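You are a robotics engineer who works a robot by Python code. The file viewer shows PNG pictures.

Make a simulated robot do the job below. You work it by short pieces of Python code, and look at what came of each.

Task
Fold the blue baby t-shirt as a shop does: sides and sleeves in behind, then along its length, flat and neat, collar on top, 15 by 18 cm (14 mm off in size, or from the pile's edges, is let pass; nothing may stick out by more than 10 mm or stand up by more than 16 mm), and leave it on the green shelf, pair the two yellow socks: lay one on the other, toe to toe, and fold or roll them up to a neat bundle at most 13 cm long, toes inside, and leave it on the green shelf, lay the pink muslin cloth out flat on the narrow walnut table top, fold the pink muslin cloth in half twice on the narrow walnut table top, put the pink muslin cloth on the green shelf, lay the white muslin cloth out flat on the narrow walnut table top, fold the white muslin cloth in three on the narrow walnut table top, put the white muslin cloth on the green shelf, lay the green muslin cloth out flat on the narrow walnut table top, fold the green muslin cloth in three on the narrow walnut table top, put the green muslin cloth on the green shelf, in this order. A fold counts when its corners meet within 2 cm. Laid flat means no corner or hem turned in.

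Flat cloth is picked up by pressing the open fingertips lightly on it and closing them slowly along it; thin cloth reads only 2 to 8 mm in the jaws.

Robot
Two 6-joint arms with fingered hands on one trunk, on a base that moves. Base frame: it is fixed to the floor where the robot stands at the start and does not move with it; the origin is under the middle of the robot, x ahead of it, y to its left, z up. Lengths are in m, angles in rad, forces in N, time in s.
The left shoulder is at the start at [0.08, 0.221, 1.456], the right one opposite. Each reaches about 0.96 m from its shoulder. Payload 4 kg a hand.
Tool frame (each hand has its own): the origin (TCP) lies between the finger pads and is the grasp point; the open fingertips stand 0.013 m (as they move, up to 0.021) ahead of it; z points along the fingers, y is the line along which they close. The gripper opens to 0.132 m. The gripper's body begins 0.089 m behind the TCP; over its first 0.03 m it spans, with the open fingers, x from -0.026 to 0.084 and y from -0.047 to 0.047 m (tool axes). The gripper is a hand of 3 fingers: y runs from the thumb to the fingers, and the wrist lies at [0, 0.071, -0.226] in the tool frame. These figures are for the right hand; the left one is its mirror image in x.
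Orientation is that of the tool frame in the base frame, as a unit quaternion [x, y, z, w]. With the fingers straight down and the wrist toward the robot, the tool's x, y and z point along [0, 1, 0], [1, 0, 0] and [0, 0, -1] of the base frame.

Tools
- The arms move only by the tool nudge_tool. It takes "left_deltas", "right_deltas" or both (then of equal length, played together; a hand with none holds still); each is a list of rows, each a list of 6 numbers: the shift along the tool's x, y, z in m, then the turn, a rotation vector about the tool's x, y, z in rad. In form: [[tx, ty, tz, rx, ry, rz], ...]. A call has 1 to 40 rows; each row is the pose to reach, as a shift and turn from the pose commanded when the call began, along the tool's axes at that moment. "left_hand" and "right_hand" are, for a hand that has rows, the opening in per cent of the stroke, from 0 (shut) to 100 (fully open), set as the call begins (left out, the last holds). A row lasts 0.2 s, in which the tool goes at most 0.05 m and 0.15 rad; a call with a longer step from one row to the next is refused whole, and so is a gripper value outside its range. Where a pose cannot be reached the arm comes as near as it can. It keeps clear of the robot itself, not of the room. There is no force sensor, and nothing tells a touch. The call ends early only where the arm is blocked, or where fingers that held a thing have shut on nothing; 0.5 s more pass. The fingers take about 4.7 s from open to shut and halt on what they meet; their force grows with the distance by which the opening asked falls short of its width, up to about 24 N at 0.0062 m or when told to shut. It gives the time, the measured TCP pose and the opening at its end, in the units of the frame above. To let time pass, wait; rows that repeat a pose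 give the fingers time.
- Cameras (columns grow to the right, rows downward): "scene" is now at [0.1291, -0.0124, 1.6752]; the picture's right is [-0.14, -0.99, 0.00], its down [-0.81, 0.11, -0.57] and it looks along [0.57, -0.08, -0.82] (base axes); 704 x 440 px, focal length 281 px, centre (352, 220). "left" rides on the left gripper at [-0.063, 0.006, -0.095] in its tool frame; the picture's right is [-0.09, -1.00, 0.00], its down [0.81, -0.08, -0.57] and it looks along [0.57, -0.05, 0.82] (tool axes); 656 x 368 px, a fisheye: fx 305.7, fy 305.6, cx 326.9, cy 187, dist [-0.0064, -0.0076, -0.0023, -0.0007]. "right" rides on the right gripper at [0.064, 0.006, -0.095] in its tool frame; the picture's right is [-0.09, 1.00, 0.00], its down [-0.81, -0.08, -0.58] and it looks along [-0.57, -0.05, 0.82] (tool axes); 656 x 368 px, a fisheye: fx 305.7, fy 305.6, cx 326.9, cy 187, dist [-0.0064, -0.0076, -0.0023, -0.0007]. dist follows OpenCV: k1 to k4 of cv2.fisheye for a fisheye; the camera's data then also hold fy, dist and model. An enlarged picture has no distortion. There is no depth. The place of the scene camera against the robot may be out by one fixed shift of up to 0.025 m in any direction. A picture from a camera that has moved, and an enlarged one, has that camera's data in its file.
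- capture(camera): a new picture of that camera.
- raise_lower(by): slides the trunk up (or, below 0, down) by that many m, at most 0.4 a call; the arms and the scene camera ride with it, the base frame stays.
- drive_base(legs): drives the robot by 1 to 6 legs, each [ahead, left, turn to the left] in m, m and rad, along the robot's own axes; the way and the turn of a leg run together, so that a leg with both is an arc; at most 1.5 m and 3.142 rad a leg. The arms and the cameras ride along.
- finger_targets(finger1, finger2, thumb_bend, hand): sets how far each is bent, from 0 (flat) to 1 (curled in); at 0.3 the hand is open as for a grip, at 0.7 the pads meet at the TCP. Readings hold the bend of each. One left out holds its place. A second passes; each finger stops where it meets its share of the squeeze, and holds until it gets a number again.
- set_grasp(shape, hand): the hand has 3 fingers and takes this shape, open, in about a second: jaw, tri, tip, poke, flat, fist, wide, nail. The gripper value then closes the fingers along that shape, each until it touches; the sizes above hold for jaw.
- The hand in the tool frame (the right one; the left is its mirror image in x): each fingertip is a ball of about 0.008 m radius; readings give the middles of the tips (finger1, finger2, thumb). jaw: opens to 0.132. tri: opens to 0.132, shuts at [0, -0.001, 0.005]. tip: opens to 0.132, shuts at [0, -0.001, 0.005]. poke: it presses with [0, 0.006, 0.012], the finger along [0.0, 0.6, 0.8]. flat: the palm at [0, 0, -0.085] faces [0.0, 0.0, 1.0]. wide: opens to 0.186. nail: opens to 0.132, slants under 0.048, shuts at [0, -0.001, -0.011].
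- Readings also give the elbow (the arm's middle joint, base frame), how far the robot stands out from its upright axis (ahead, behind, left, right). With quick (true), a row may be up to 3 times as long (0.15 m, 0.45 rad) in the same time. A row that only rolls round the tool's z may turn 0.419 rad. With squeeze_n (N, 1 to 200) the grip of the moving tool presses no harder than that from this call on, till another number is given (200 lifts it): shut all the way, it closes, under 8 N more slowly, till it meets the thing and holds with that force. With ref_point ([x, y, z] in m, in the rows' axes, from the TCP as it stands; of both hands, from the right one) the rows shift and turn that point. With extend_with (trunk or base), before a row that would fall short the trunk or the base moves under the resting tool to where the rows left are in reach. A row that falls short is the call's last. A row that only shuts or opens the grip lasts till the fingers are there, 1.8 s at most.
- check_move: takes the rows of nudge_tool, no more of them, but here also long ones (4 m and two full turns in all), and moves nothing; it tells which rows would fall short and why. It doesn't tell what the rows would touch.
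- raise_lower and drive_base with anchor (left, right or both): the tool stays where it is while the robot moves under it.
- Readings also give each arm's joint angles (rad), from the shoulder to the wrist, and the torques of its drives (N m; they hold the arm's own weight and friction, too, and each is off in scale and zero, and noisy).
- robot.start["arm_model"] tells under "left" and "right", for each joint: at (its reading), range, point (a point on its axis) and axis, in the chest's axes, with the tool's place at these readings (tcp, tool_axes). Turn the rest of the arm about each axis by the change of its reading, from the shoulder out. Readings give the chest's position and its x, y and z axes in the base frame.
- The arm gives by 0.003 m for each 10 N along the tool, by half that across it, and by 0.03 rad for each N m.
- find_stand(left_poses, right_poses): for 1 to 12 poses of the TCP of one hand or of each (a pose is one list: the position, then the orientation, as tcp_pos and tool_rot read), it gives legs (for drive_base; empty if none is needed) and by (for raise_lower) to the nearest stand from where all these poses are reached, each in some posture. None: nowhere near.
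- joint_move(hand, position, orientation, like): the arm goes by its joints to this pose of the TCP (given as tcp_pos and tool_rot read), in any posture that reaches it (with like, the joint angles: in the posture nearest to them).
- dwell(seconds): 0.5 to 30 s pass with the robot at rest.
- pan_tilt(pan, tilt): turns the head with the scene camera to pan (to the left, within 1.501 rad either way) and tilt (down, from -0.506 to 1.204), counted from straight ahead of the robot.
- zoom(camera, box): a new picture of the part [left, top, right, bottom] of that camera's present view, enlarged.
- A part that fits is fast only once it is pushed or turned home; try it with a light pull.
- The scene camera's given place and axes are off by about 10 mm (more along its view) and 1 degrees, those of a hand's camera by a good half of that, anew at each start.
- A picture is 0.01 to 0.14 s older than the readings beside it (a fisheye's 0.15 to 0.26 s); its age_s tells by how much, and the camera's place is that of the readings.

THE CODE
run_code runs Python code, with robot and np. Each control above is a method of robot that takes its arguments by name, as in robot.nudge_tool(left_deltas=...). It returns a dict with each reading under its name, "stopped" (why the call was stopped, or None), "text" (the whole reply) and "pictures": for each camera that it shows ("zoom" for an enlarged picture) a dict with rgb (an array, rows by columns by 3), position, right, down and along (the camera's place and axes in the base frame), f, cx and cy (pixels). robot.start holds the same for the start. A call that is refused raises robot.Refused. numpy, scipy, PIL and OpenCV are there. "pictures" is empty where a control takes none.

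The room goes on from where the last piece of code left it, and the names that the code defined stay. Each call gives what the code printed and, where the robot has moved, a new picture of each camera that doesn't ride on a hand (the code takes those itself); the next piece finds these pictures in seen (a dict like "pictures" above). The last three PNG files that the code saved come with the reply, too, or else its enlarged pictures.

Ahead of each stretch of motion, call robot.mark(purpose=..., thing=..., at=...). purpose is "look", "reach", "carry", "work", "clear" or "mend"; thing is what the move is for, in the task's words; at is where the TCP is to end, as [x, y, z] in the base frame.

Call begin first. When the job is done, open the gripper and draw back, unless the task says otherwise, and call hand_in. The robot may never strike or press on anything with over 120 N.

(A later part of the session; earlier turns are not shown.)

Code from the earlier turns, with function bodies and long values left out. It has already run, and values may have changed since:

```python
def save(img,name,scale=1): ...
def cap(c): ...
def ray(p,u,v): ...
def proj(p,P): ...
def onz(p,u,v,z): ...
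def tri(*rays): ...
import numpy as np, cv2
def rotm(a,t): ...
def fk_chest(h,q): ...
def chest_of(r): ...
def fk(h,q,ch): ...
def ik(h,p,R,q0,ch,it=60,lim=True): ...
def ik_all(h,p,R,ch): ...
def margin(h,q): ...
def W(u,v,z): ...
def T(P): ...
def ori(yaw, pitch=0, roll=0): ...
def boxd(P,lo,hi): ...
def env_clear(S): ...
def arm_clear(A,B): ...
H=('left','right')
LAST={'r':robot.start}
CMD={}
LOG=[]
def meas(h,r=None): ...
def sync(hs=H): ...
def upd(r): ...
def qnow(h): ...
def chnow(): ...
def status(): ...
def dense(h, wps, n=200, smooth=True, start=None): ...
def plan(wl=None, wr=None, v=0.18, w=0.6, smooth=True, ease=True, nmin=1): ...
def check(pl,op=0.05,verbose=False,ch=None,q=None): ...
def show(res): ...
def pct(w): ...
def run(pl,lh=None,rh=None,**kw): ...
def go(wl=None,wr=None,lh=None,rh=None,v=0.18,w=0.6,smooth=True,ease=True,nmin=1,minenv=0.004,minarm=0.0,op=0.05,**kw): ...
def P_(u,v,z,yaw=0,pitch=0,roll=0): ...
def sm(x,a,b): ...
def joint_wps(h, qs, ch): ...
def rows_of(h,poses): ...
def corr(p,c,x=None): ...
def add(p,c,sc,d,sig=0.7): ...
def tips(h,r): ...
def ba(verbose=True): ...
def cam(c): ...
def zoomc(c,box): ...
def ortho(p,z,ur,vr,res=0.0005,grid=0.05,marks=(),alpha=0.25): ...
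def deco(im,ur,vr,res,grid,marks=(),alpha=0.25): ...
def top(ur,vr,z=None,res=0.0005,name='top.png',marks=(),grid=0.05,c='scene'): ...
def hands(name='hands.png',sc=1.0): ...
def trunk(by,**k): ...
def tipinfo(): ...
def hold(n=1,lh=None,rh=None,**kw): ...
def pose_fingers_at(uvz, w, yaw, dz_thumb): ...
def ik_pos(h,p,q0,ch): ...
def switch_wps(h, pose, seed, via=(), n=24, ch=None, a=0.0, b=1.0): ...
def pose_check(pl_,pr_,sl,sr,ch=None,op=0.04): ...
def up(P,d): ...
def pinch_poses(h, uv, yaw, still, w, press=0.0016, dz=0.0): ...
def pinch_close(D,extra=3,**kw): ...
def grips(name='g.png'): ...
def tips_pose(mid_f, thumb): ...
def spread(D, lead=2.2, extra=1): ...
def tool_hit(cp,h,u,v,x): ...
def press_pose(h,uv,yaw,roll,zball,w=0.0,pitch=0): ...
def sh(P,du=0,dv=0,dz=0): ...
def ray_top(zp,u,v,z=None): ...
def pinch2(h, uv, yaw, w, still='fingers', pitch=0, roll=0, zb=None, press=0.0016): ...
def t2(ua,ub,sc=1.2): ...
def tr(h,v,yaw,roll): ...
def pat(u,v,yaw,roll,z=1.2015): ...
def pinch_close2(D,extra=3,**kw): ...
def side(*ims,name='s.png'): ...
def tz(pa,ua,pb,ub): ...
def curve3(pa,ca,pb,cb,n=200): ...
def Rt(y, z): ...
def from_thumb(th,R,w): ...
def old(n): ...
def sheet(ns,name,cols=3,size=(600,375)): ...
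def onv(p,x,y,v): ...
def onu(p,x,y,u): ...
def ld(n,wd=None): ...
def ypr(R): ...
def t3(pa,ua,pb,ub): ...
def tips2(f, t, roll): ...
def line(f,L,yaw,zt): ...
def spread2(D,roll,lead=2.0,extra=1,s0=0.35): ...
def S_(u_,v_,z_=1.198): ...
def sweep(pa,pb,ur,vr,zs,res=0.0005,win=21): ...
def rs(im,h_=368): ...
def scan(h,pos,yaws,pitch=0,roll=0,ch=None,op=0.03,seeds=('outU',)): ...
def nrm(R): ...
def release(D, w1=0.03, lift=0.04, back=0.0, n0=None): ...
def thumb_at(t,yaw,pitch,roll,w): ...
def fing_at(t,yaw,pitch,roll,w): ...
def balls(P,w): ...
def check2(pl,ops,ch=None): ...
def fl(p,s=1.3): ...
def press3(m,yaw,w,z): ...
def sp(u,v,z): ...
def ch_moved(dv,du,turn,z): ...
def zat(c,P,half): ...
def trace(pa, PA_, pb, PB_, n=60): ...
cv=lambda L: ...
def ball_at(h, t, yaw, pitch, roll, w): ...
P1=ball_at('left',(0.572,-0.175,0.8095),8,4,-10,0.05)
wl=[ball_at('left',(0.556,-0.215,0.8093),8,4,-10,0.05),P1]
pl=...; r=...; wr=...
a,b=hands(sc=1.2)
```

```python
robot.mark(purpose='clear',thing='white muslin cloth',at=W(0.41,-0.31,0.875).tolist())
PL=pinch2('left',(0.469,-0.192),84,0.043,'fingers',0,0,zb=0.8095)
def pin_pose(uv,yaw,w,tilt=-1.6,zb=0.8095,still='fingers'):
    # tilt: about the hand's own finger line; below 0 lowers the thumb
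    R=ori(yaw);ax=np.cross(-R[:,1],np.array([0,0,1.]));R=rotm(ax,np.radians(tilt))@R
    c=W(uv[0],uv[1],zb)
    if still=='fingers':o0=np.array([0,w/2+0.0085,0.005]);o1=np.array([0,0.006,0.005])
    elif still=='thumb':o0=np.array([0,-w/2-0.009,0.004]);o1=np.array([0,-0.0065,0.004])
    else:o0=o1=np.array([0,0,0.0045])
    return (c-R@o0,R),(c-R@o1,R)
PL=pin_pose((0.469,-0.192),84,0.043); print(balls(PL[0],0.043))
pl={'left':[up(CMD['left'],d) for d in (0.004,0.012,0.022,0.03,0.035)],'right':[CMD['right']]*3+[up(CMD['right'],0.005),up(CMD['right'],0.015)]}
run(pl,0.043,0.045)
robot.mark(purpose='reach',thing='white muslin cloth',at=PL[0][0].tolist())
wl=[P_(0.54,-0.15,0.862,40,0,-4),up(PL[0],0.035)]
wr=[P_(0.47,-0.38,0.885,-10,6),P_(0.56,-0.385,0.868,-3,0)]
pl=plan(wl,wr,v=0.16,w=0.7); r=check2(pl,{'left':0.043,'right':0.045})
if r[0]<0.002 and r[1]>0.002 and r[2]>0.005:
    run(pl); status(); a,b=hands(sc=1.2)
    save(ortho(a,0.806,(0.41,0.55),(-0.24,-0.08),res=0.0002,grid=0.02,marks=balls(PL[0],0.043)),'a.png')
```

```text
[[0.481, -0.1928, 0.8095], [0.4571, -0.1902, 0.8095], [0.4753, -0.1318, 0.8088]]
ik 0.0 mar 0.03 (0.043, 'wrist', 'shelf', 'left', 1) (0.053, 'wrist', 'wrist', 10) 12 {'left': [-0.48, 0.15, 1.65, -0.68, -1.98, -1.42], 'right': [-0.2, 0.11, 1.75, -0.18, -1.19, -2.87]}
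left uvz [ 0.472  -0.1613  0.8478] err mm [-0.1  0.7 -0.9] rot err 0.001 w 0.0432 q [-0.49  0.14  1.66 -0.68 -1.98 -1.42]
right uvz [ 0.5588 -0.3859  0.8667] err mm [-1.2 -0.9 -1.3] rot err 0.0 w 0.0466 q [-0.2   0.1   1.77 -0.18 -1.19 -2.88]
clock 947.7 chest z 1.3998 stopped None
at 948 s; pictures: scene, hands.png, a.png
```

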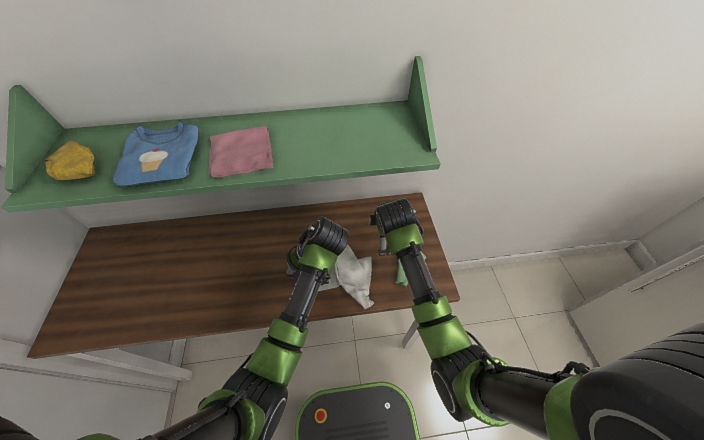

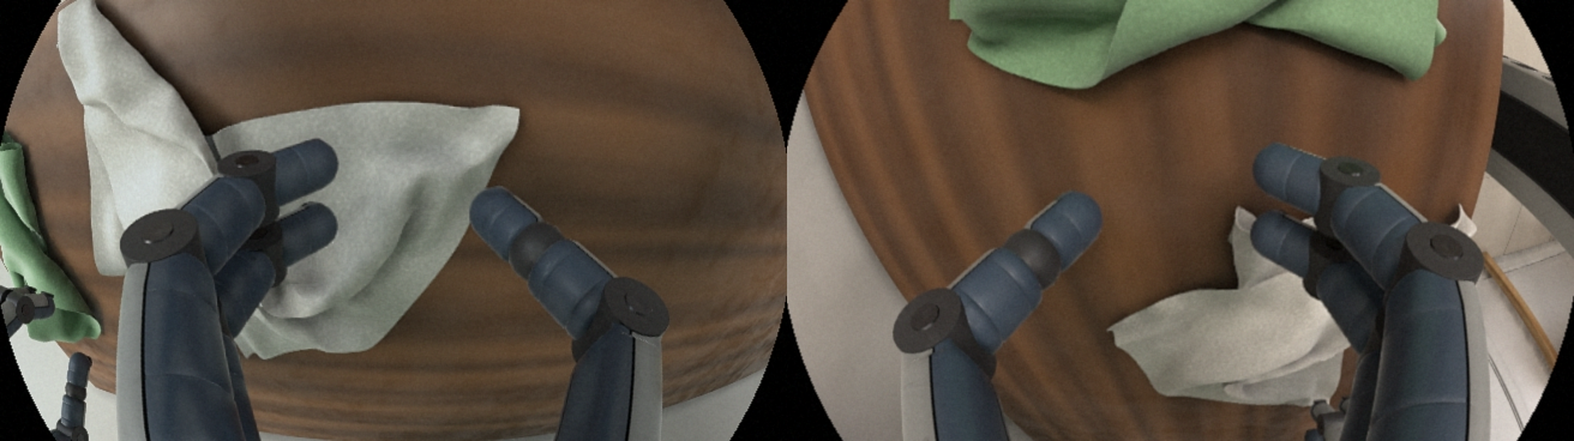

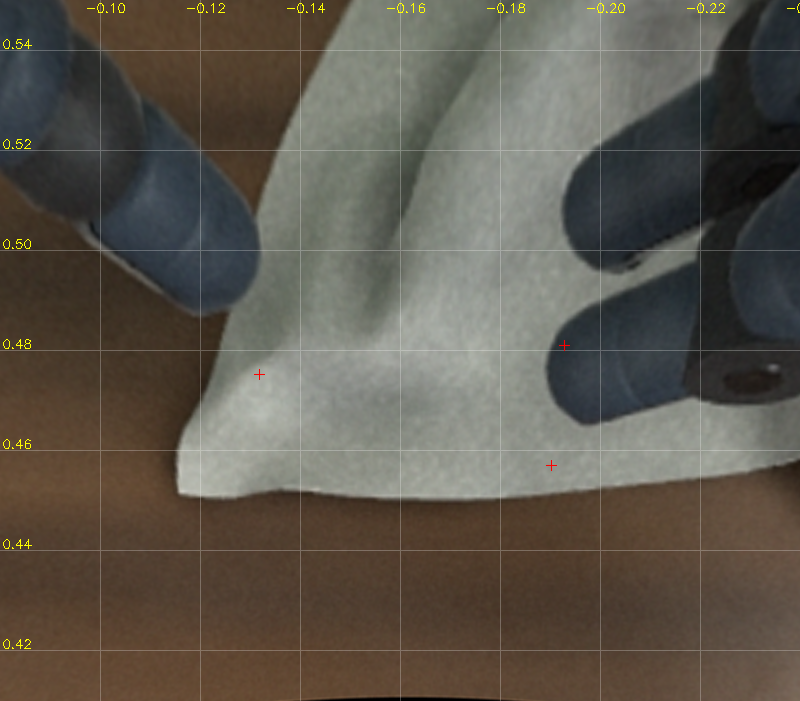

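```python
PL=pin_pose((0.476,-0.194),83,0.043,tilt=-1.4,zb=0.8105); print(balls(PL[0],0.043))
robot.mark(purpose='reach',thing='white muslin cloth',at=PL[1][0].tolist())
go([up(PL[0],0.008),PL[0]],None,v=0.05)
tipinfo()
pinch_close({'left':PL},extra=3)
tipinfo()
a=cam('left'); za=zoomc('left',[220,60,440,260]); save(np.clip(za['rgb']*1.3,0,255).astype(np.uint8),'a.png')
```

```text
[[0.488, -0.195, 0.8105], [0.4642, -0.192, 0.8105], [0.4834, -0.1339, 0.81]]
left tips uvz [[0.4648, -0.1913, 0.8112], [0.4883, -0.194, 0.8105], [0.482, -0.1342, 0.8103]] bend [0.57, 0.57, 0.57] tq [0.32, 11.37, -0.27, 7.15, -0.3, 0.07, -0.06]
right tips uvz [[0.5262, -0.3962, 0.8623], [0.5287, -0.3725, 0.862], [0.5898, -0.3876, 0.8626]] bend [0.56, 0.56, 0.56] tq [-1.19, 13.03, -0.25, 8.3, -0.23, 0.57, -0.12]
left tips uvz [[0.4649, -0.1904, 0.8109], [0.4881, -0.1909, 0.8089], [0.4775, -0.1793, 0.8103]] bend [0.72, 0.72, 0.7] tq [0.43, 10.69, -0.34, 7.38, -0.2, -0.02, -0.08]
right tips uvz [[0.5264, -0.3962, 0.8622], [0.5289, -0.3725, 0.8619], [0.59, -0.3876, 0.8625]] bend [0.56, 0.56, 0.56] tq [-0.94, 12.38, -0.25, 9.22, -0.24, 0.48, -0.11]
at 952 s; pictures: scene, a.png
```

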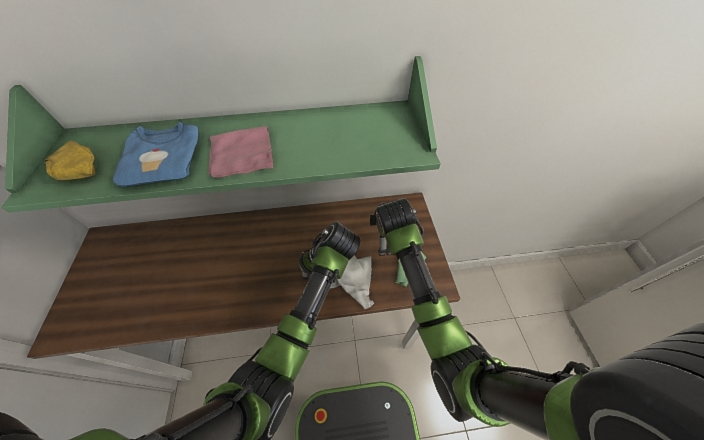

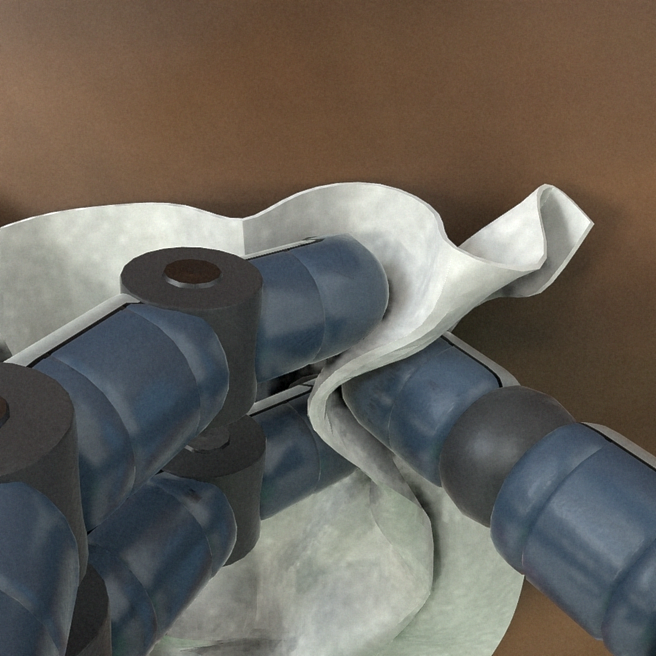

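```python
PR=pin_pose((0.544,-0.260),12,0.043,tilt=-1.6,zb=0.8112); print(balls(PR[0],0.043))
robot.mark(purpose='reach',thing='white muslin cloth',at=PR[0][0].tolist())
wl=[P_(0.476,-0.165,0.828,70),P_(0.478,-0.125,0.84,38,0,-6)]
wr=[P_(0.565,-0.33,0.862,3,0),up(PR[0],0.034)]
pl=plan(wl,wr,v=0.10,w=0.6); r=check2(pl,{'left':0.0,'right':0.043})
if r[0]<0.002 and r[1]>0.002 and r[2]>0.005:
    run(pl,None,0.043); status(); a,b=hands(sc=1.2)
    save(ortho(b,0.806,(0.50,0.65),(-0.34,-0.18),res=0.0002,grid=0.02,marks=balls(PR[0],0.043)),'a.png')
```

```text
[[0.547, -0.2716, 0.8112], [0.542, -0.2482, 0.8112], [0.6032, -0.2474, 0.8105]]
ik 0.0 mar 0.1 (0.019, 'fing', 'table', 'left', 0) (0.013, 'wrist', 'wrist', 3) 10 {'left': [-0.34, -0.04, 1.85, -0.49, -1.4, -2.13], 'right': [-0.43, 0.25, 1.51, -0.16, -1.12, -2.89]}
left uvz [ 0.4785 -0.124   0.8391] err mm [ 0.5  1.  -0.9] rot err 0.004 w 0.0 q [-0.34 -0.05  1.86 -0.49 -1.4  -2.13]
right uvz [ 0.5727 -0.2536  0.848 ] err mm [-0.8  0.1 -1.4] rot err 0.004 w 0.0422 q [-0.43  0.24  1.53 -0.16 -1.12 -2.89]
clock 954.6 chest z 1.3998 stopped None
at 955 s; pictures: scene, hands.png, a.png
```

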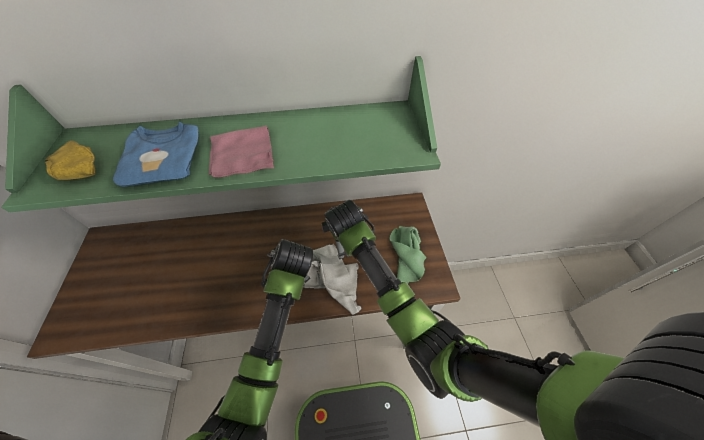

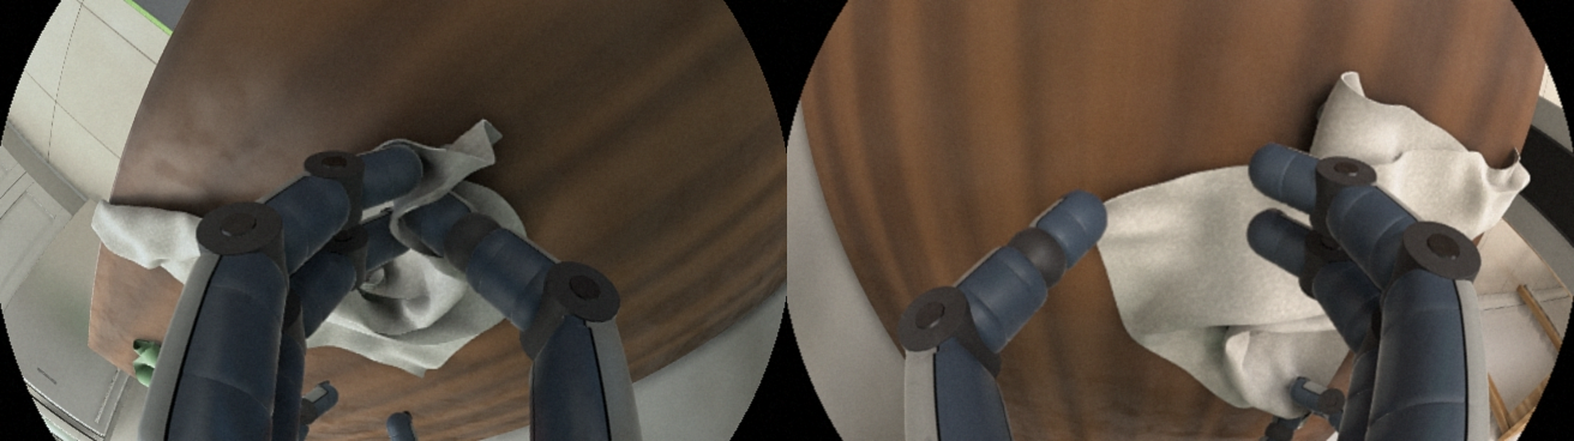

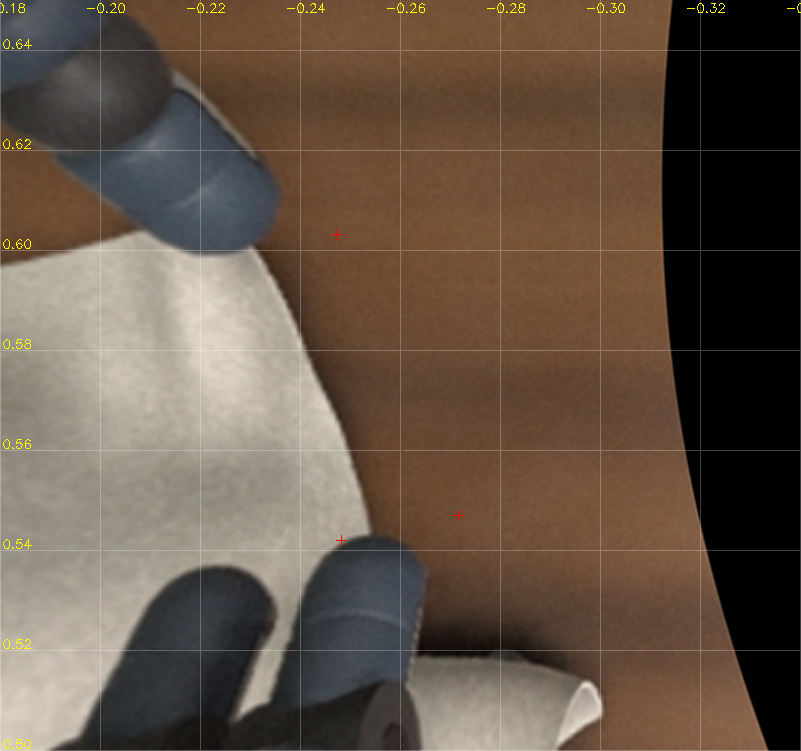

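```python
PR=pin_pose((0.5355,-0.2165),14,0.043,tilt=-1.6,zb=0.8110); print(balls(PR[0],0.043))
wl=[P_(0.478,-0.127,0.84,26,0,-14),P_(0.478,-0.129,0.84,20,0,-18),P_(0.478,-0.129,0.84,20,0,-18)]
wr=[P_(0.568,-0.228,0.845,13,-1),up(PR[0],0.012),PR[0]]
pl=plan(wl,wr,v=0.06,w=0.5); r=check2(pl,{'left':0.0,'right':0.043})
print(check2({'left':[wl[-1]],'right':[PR[1]]},{'left':0.0,'right':0.0}))
```

```text
[[0.5389, -0.228, 0.811], [0.5331, -0.2047, 0.811], [0.5942, -0.2019, 0.8103]]
ik 0.0 mar 0.11 (0.018, 'fing', 'table', 'right', 7) (0.048, 'wrist', 'wrist', 0) 8 {'left': [-0.18, -0.11, 1.91, -0.08, -1.15, -2.51], 'right': [-0.52, 0.28, 1.37, -0.2, -1.02, -2.82]}
ik 0.0 mar 0.2 (0.018, 'fing', 'table', 'right', 0) (0.054, 'flange', 'wrist', 0) 1 {'left': [-0.18, -0.11, 1.91, -0.08, -1.15, -2.51], 'right': [-0.53, 0.22, 1.47, -0.21, -1.04, -2.81]}
(np.float64(9.412305443939322e-06), 0.018, 0.054)
at 955 s; pictures: none, as the robot has not moved
```

```python
robot.mark(purpose='reach',thing='white muslin cloth',at=PR[1][0].tolist())
run(pl); b=cam('right')
im=ortho(b,0.806,(0.50,0.65),(-0.28,-0.14),res=0.0002,grid=0.02,marks=balls(PR[0],0.043)); save(im,'b.png')
zs=cam('scene')
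hands(sc=1.2); tipinfo()
```

```text
left tips uvz [[0.4706, -0.1204, 0.8324], [0.4806, -0.1409, 0.8371], [0.485, -0.1269, 0.8351]] bend [0.72, 0.72, 0.7] tq [1.2, 6.66, -0.19, 8.67, 0.05, 0.62, -0.09]
right tips uvz [[0.5384, -0.2279, 0.8126], [0.5337, -0.2046, 0.8114], [0.5927, -0.2013, 0.8105]] bend [0.57, 0.57, 0.57] tq [-0.9, 12.99, -0.25, 7.45, -0.02, 0.07, -0.06]
at 957 s; pictures: scene, b.png, hands.png
```

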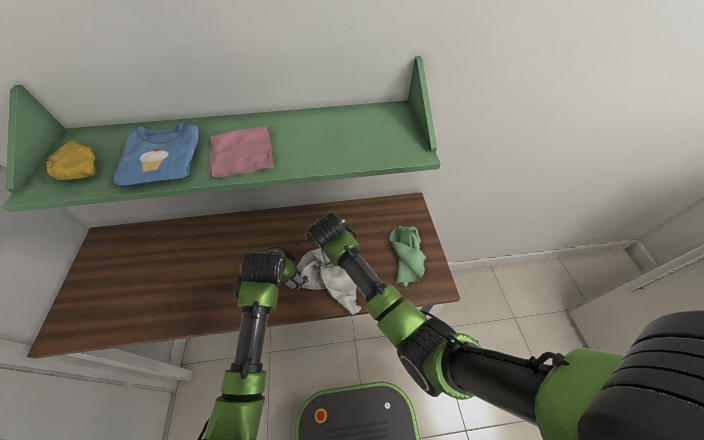

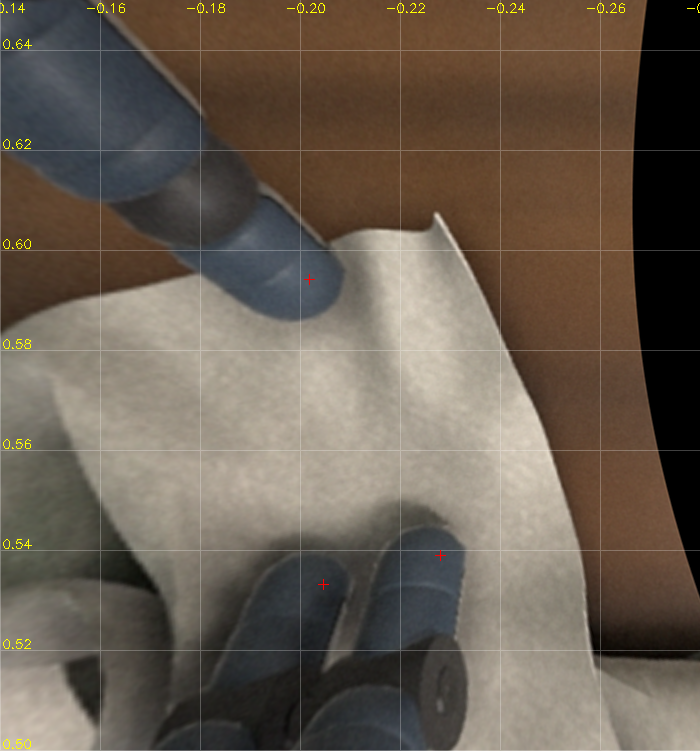

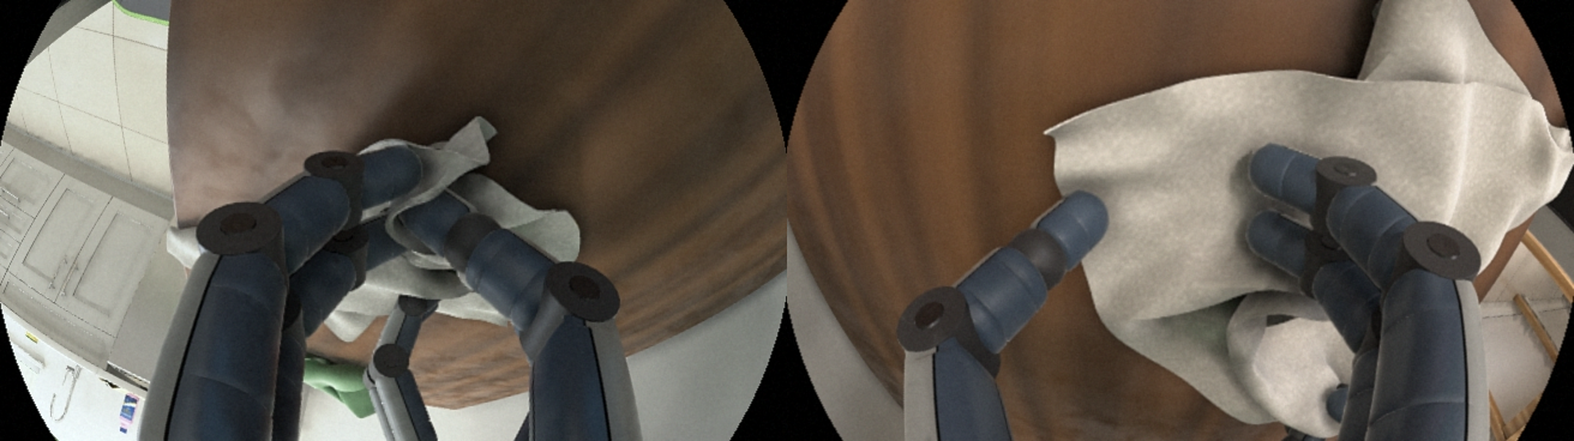

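```python
pinch_close({'right':PR},extra=3)
za=zoomc('right',[220,60,440,260]); save(za['rgb'],'a.png'); print(LAST['r']['right_bend'])
robot.mark(purpose='work',thing='white muslin cloth',at=W(0.33,-0.125,0.96).tolist())
wl=[P_(0.47,-0.125,0.875,18,0,-12),P_(0.425,-0.125,0.96,12,0,-4),P_(0.365,-0.127,1.01,8,0,0),P_(0.325,-0.127,0.965,7,0,0)]
wr=[P_(0.505,-0.275,0.872,4),P_(0.435,-0.315,0.96,-4),P_(0.365,-0.323,1.01,-7),P_(0.325,-0.323,0.965,-7)]
pl=plan(wl,wr,v=0.14,w=0.6); r=check2(pl,{'left':0.0,'right':0.0})
```

```text
[0.72, 0.72, 0.7]
ik 0.0 mar 0.03 (0.022, 'fing', 'table', 'right', 0) (0.058, 'flange', 'wrist', 0) 15 {'left': [-0.57, -0.37, 2.51, -0.42, -1.57, -2.58], 'right': [-0.71, -0.3, 2.46, -0.5, -1.64, -2.48]}
at 960 s; pictures: scene, a.png
```

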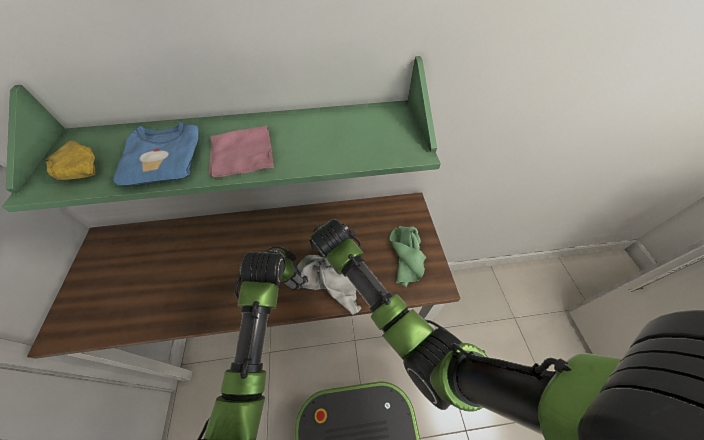

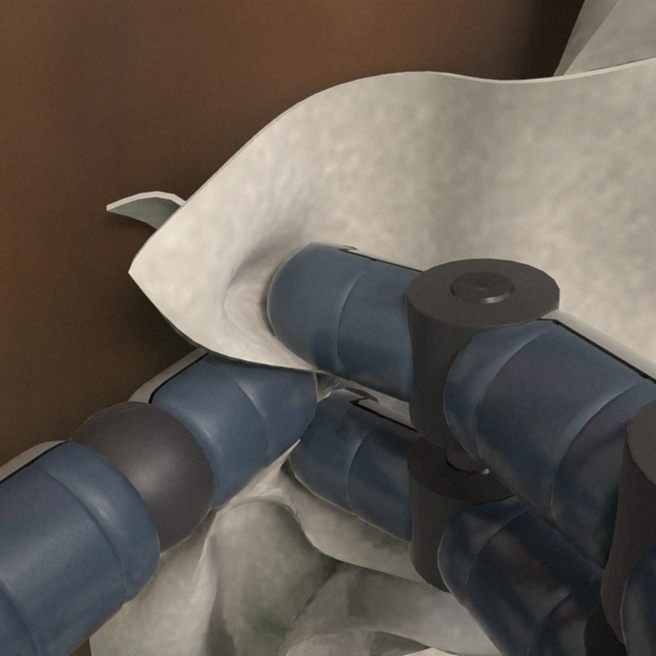

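```python
run(pl); status(); a,b=hands(sc=1.2); z=zoomc('scene',[250,230,420,400]); save(z['rgb'],'a.png')
print(LAST['r']['left_bend'],LAST['r']['right_bend'])
```

```text
left uvz [ 0.3243 -0.1307  0.9654] err mm [-0.7 -3.7  0.4] rot err 0.013 w 0.0 q [-0.58 -0.37  2.52 -0.42 -1.57 -2.57]
right uvz [ 0.3239 -0.3186  0.9655] err mm [-1.1  4.4  0.5] rot err 0.011 w 0.0 q [-0.73 -0.3   2.47 -0.5  -1.64 -2.46]
clock 963.3 chest z 1.3998 stopped None
[0.71, 0.71, 0.71] [0.72, 0.71, 0.7]
at 964 s; pictures: scene, hands.png, a.png
```

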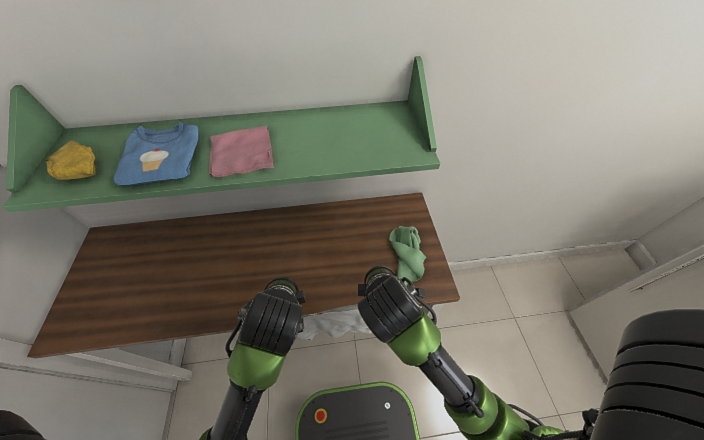

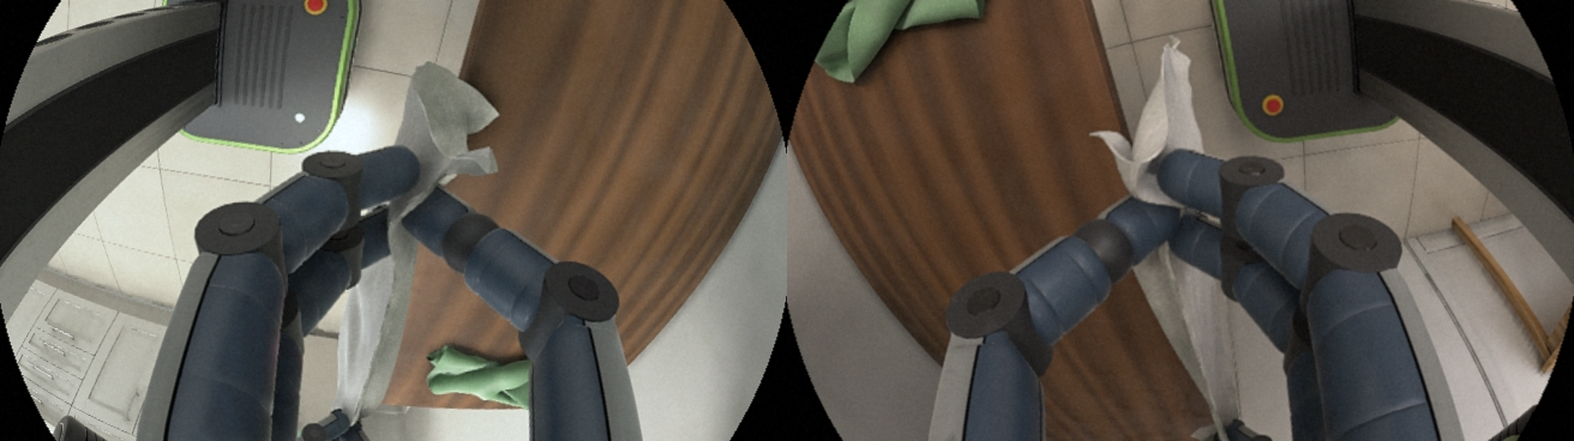

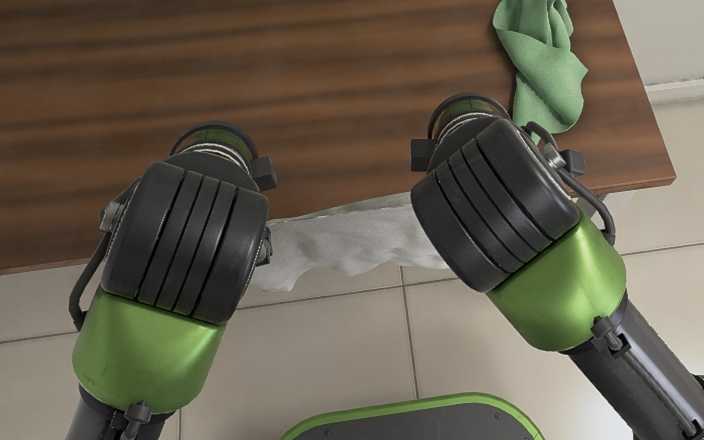

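```python
vl,vr=-0.134,-0.316
robot.mark(purpose='work',thing='white muslin cloth',at=W(0.605,vl,0.848).tolist())
pts=[(0.332,0.915),(0.36,0.868),(0.43,0.852),(0.52,0.850),(0.605,0.850)]
wl=[P_(u,vl,z,6) for u,z in pts];wr=[P_(u,vr,z,-6) for u,z in pts]
pl=plan(wl,wr,v=0.11); r=check2(pl,{'left':0.0,'right':0.0})
if r[0]<0.002 and r[1]>0.002 and r[2]>0.005:
    run(pl); status(); a,b=hands(sc=1.2); zs=top((0.33,0.70),(-0.42,-0.04),res=0.0004)
```

```text
ik 0.0 mar 0.07 (0.037, 'wrist', 'shelf', 'left', 18) (0.06, 'wrist', 'wrist', 11) 19 {'left': [-0.25, 0.25, 1.52, -0.25, -1.11, -2.75], 'right': [-0.33, 0.28, 1.48, -0.31, -1.13, -2.66]}
left uvz [ 0.6042 -0.1348  0.8495] err mm [-0.8 -0.8 -0.5] rot err 0.003 w 0.0 q [-0.26  0.23  1.54 -0.26 -1.12 -2.75]
right uvz [ 0.6034 -0.3157  0.8489] err mm [-1.6  0.3 -1.1] rot err 0.005 w 0.0 q [-0.33  0.26  1.51 -0.31 -1.13 -2.65]
clock 968.6 chest z 1.3998 stopped None
at 969 s; pictures: scene, hands.png, top.png
```

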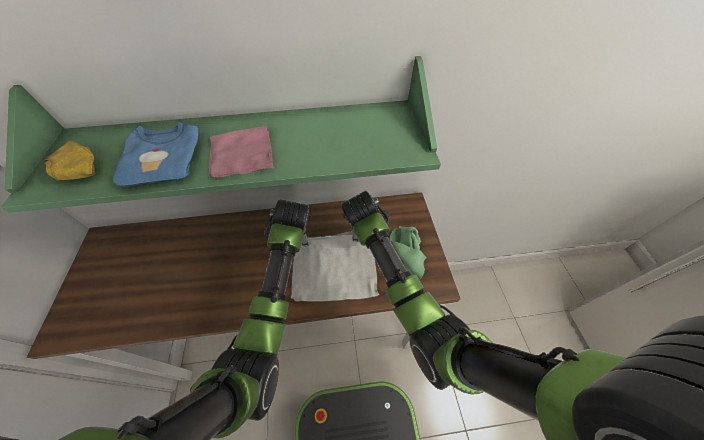

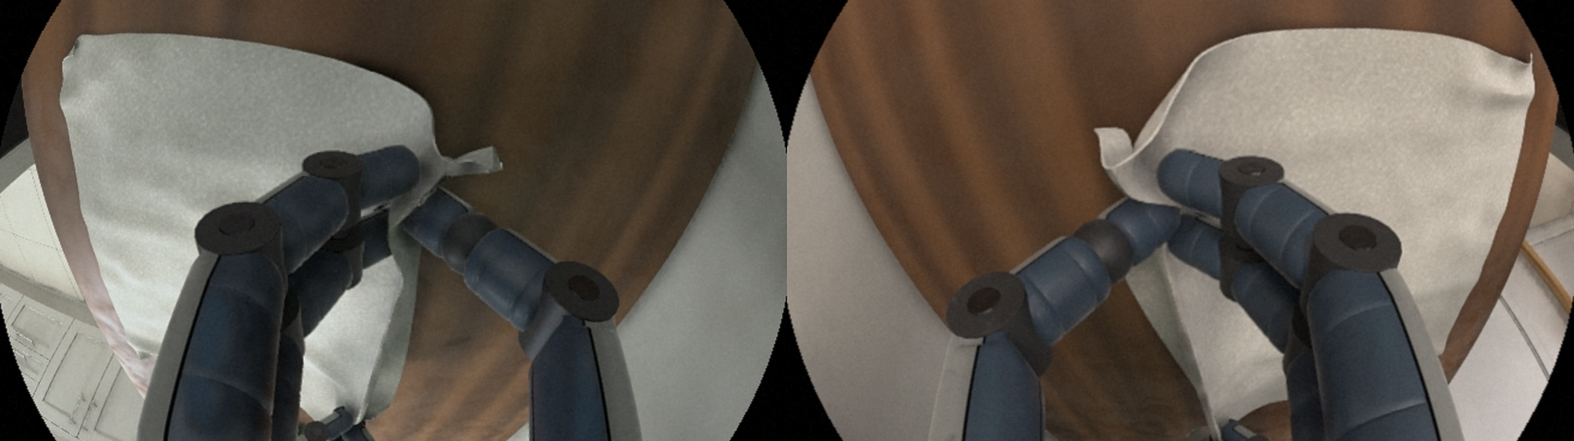

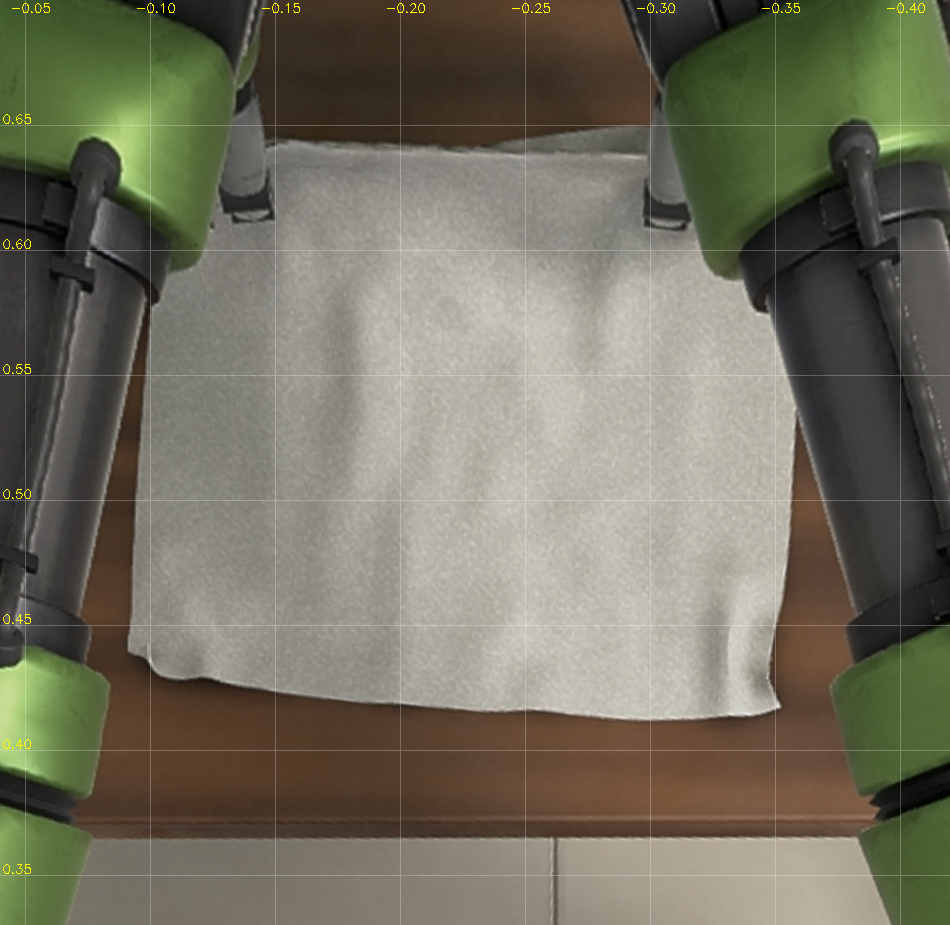

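```python
def dirv(a): return np.array([np.cos(np.radians(a)),np.sin(np.radians(a))])
robot.mark(purpose='work',thing='white muslin cloth',at=W(0.60,vl,0.816).tolist())
fl=np.array([0.594,vl-0.001]);fr=np.array([0.595,vr+0.001])
def FT(f,yaw,w,zf=0.8108,zt=0.8104): return np.r_[f,zf],np.r_[f+dirv(yaw)*(w+0.017),zt]
A_l=pin_pose(fl,6,0.0,tilt=-1.5,zb=0.8112)[1];A_r=pin_pose(fr,-6,0.0,tilt=-1.5,zb=0.8112)[1]
go([P_(0.606,vl,0.836,6),A_l],[P_(0.606,vr,0.836,-6),A_r],v=0.05)
a,b=hands('h0.png',sc=1.2)
```

```text
at 971 s; pictures: scene, h0.png
```

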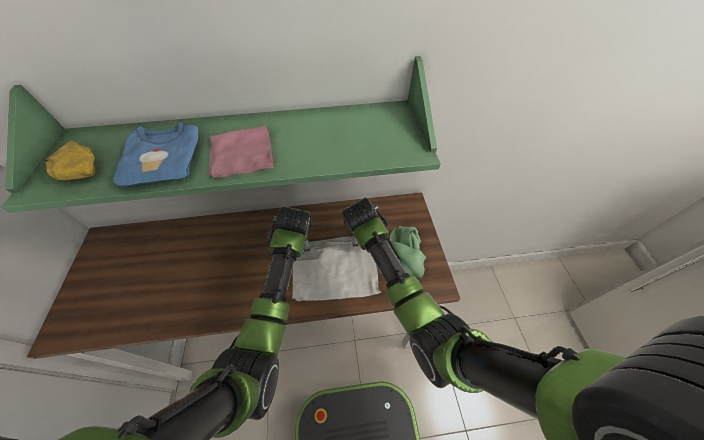

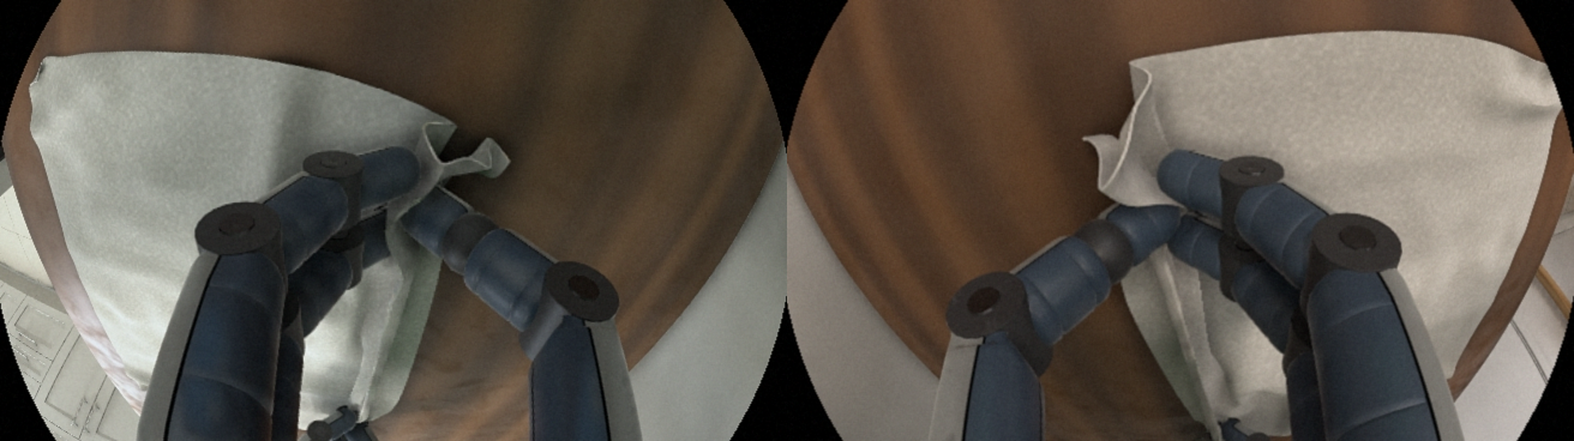

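```python
Dd={'left':FT(fl,6,0.0)+FT(fl+[0.008,0.002],8,0.056),'right':FT(fr,-6,0.0)+FT(fr+[0.020,-0.002],-8,0.05)}
spread2(Dd,{'left':0,'right':0},lead=1.0,extra=1)
status(); a,b=hands(sc=1.2); zs=top((0.38,0.74),(-0.42,-0.04),res=0.0004)
```

```text
left uvz [ 0.6374 -0.1272  0.8148] err mm [-0.4  0.8 -0.3] rot err 0.005 w 0.0563 q [-0.23  0.33  1.31 -0.27 -1.   -2.71]
right uvz [ 0.6471 -0.3219  0.8161] err mm [-0.7 -0.3  1. ] rot err 0.005 w 0.0498 q [-0.3   0.39  1.23 -0.32 -1.   -2.62]
clock 973.9 chest z 1.3998 stopped None
at 974 s; pictures: scene, hands.png, top.png
```

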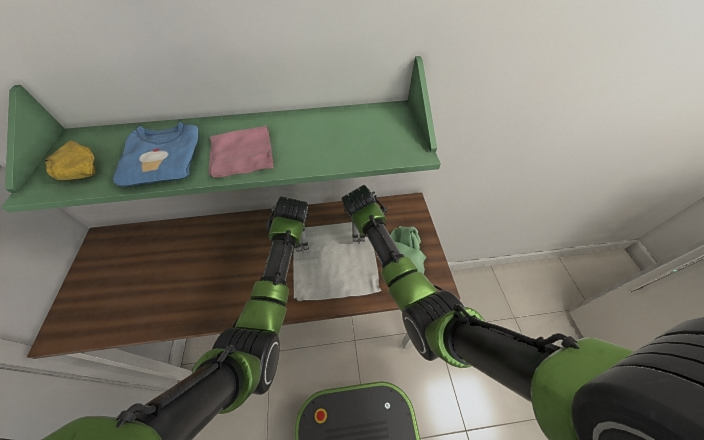

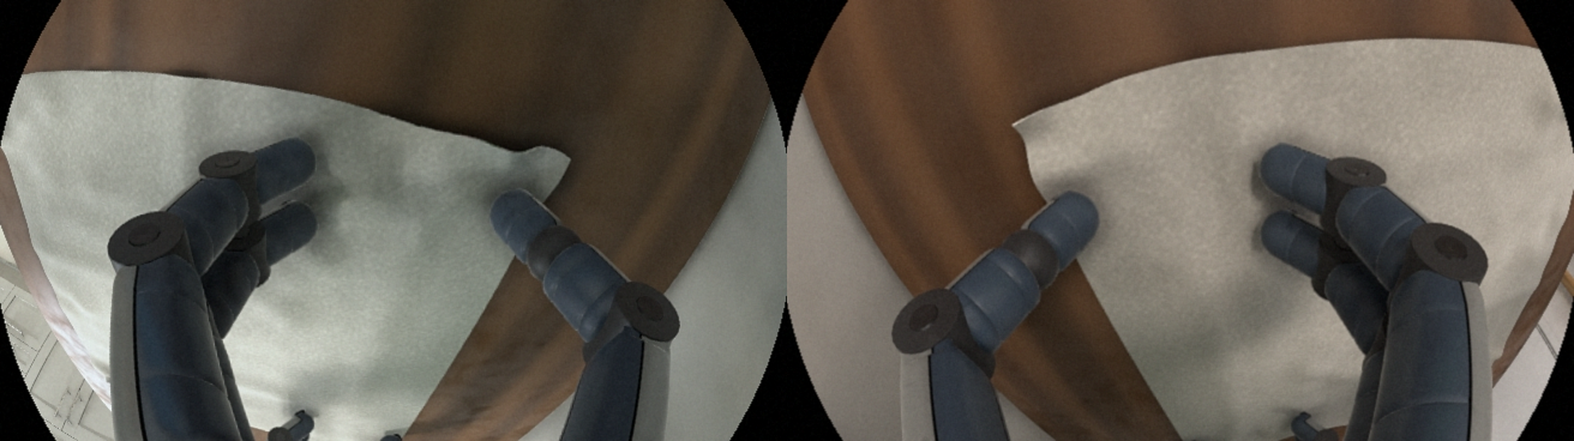

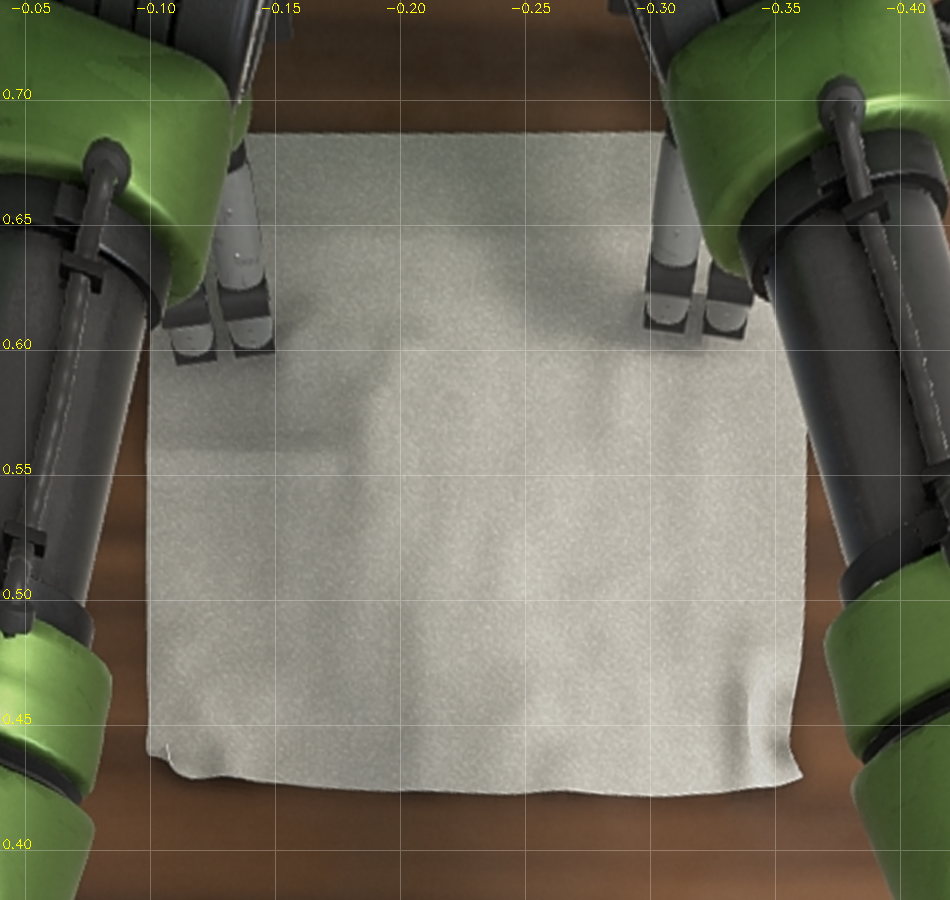

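```python
robot.mark(purpose='clear',thing='white muslin cloth',at=W(0.585,-0.14,0.862).tolist())
pl0,pr0=CMD['left'],CMD['right']
wl=[up(pl0,0.012),P_(0.62,-0.13,0.85,6),P_(0.585,-0.135,0.862,5)]
wr=[up(pr0,0.012),P_(0.625,-0.322,0.85,-6),P_(0.585,-0.325,0.862,-5)]
go(wl,wr,0.043,0.043,v=0.10)
a,b=hands(sc=1.2)
ims=[]
for (u,v) in ((0.435,-0.112),(0.435,-0.35)):
    z=zat('scene',(u,v,0.805),10); ims.append(z['rgb'])
side(*ims)
za=zoomc('left',[30,10,130,100]);zb=zoomc('right',[540,10,640,100]); side(np.clip(za['rgb']*1.2,0,255).astype(np.uint8),zb['rgb'],name='g.png')
```

```text
at 976 s; pictures: scene, hands.png, s.png, g.png
```

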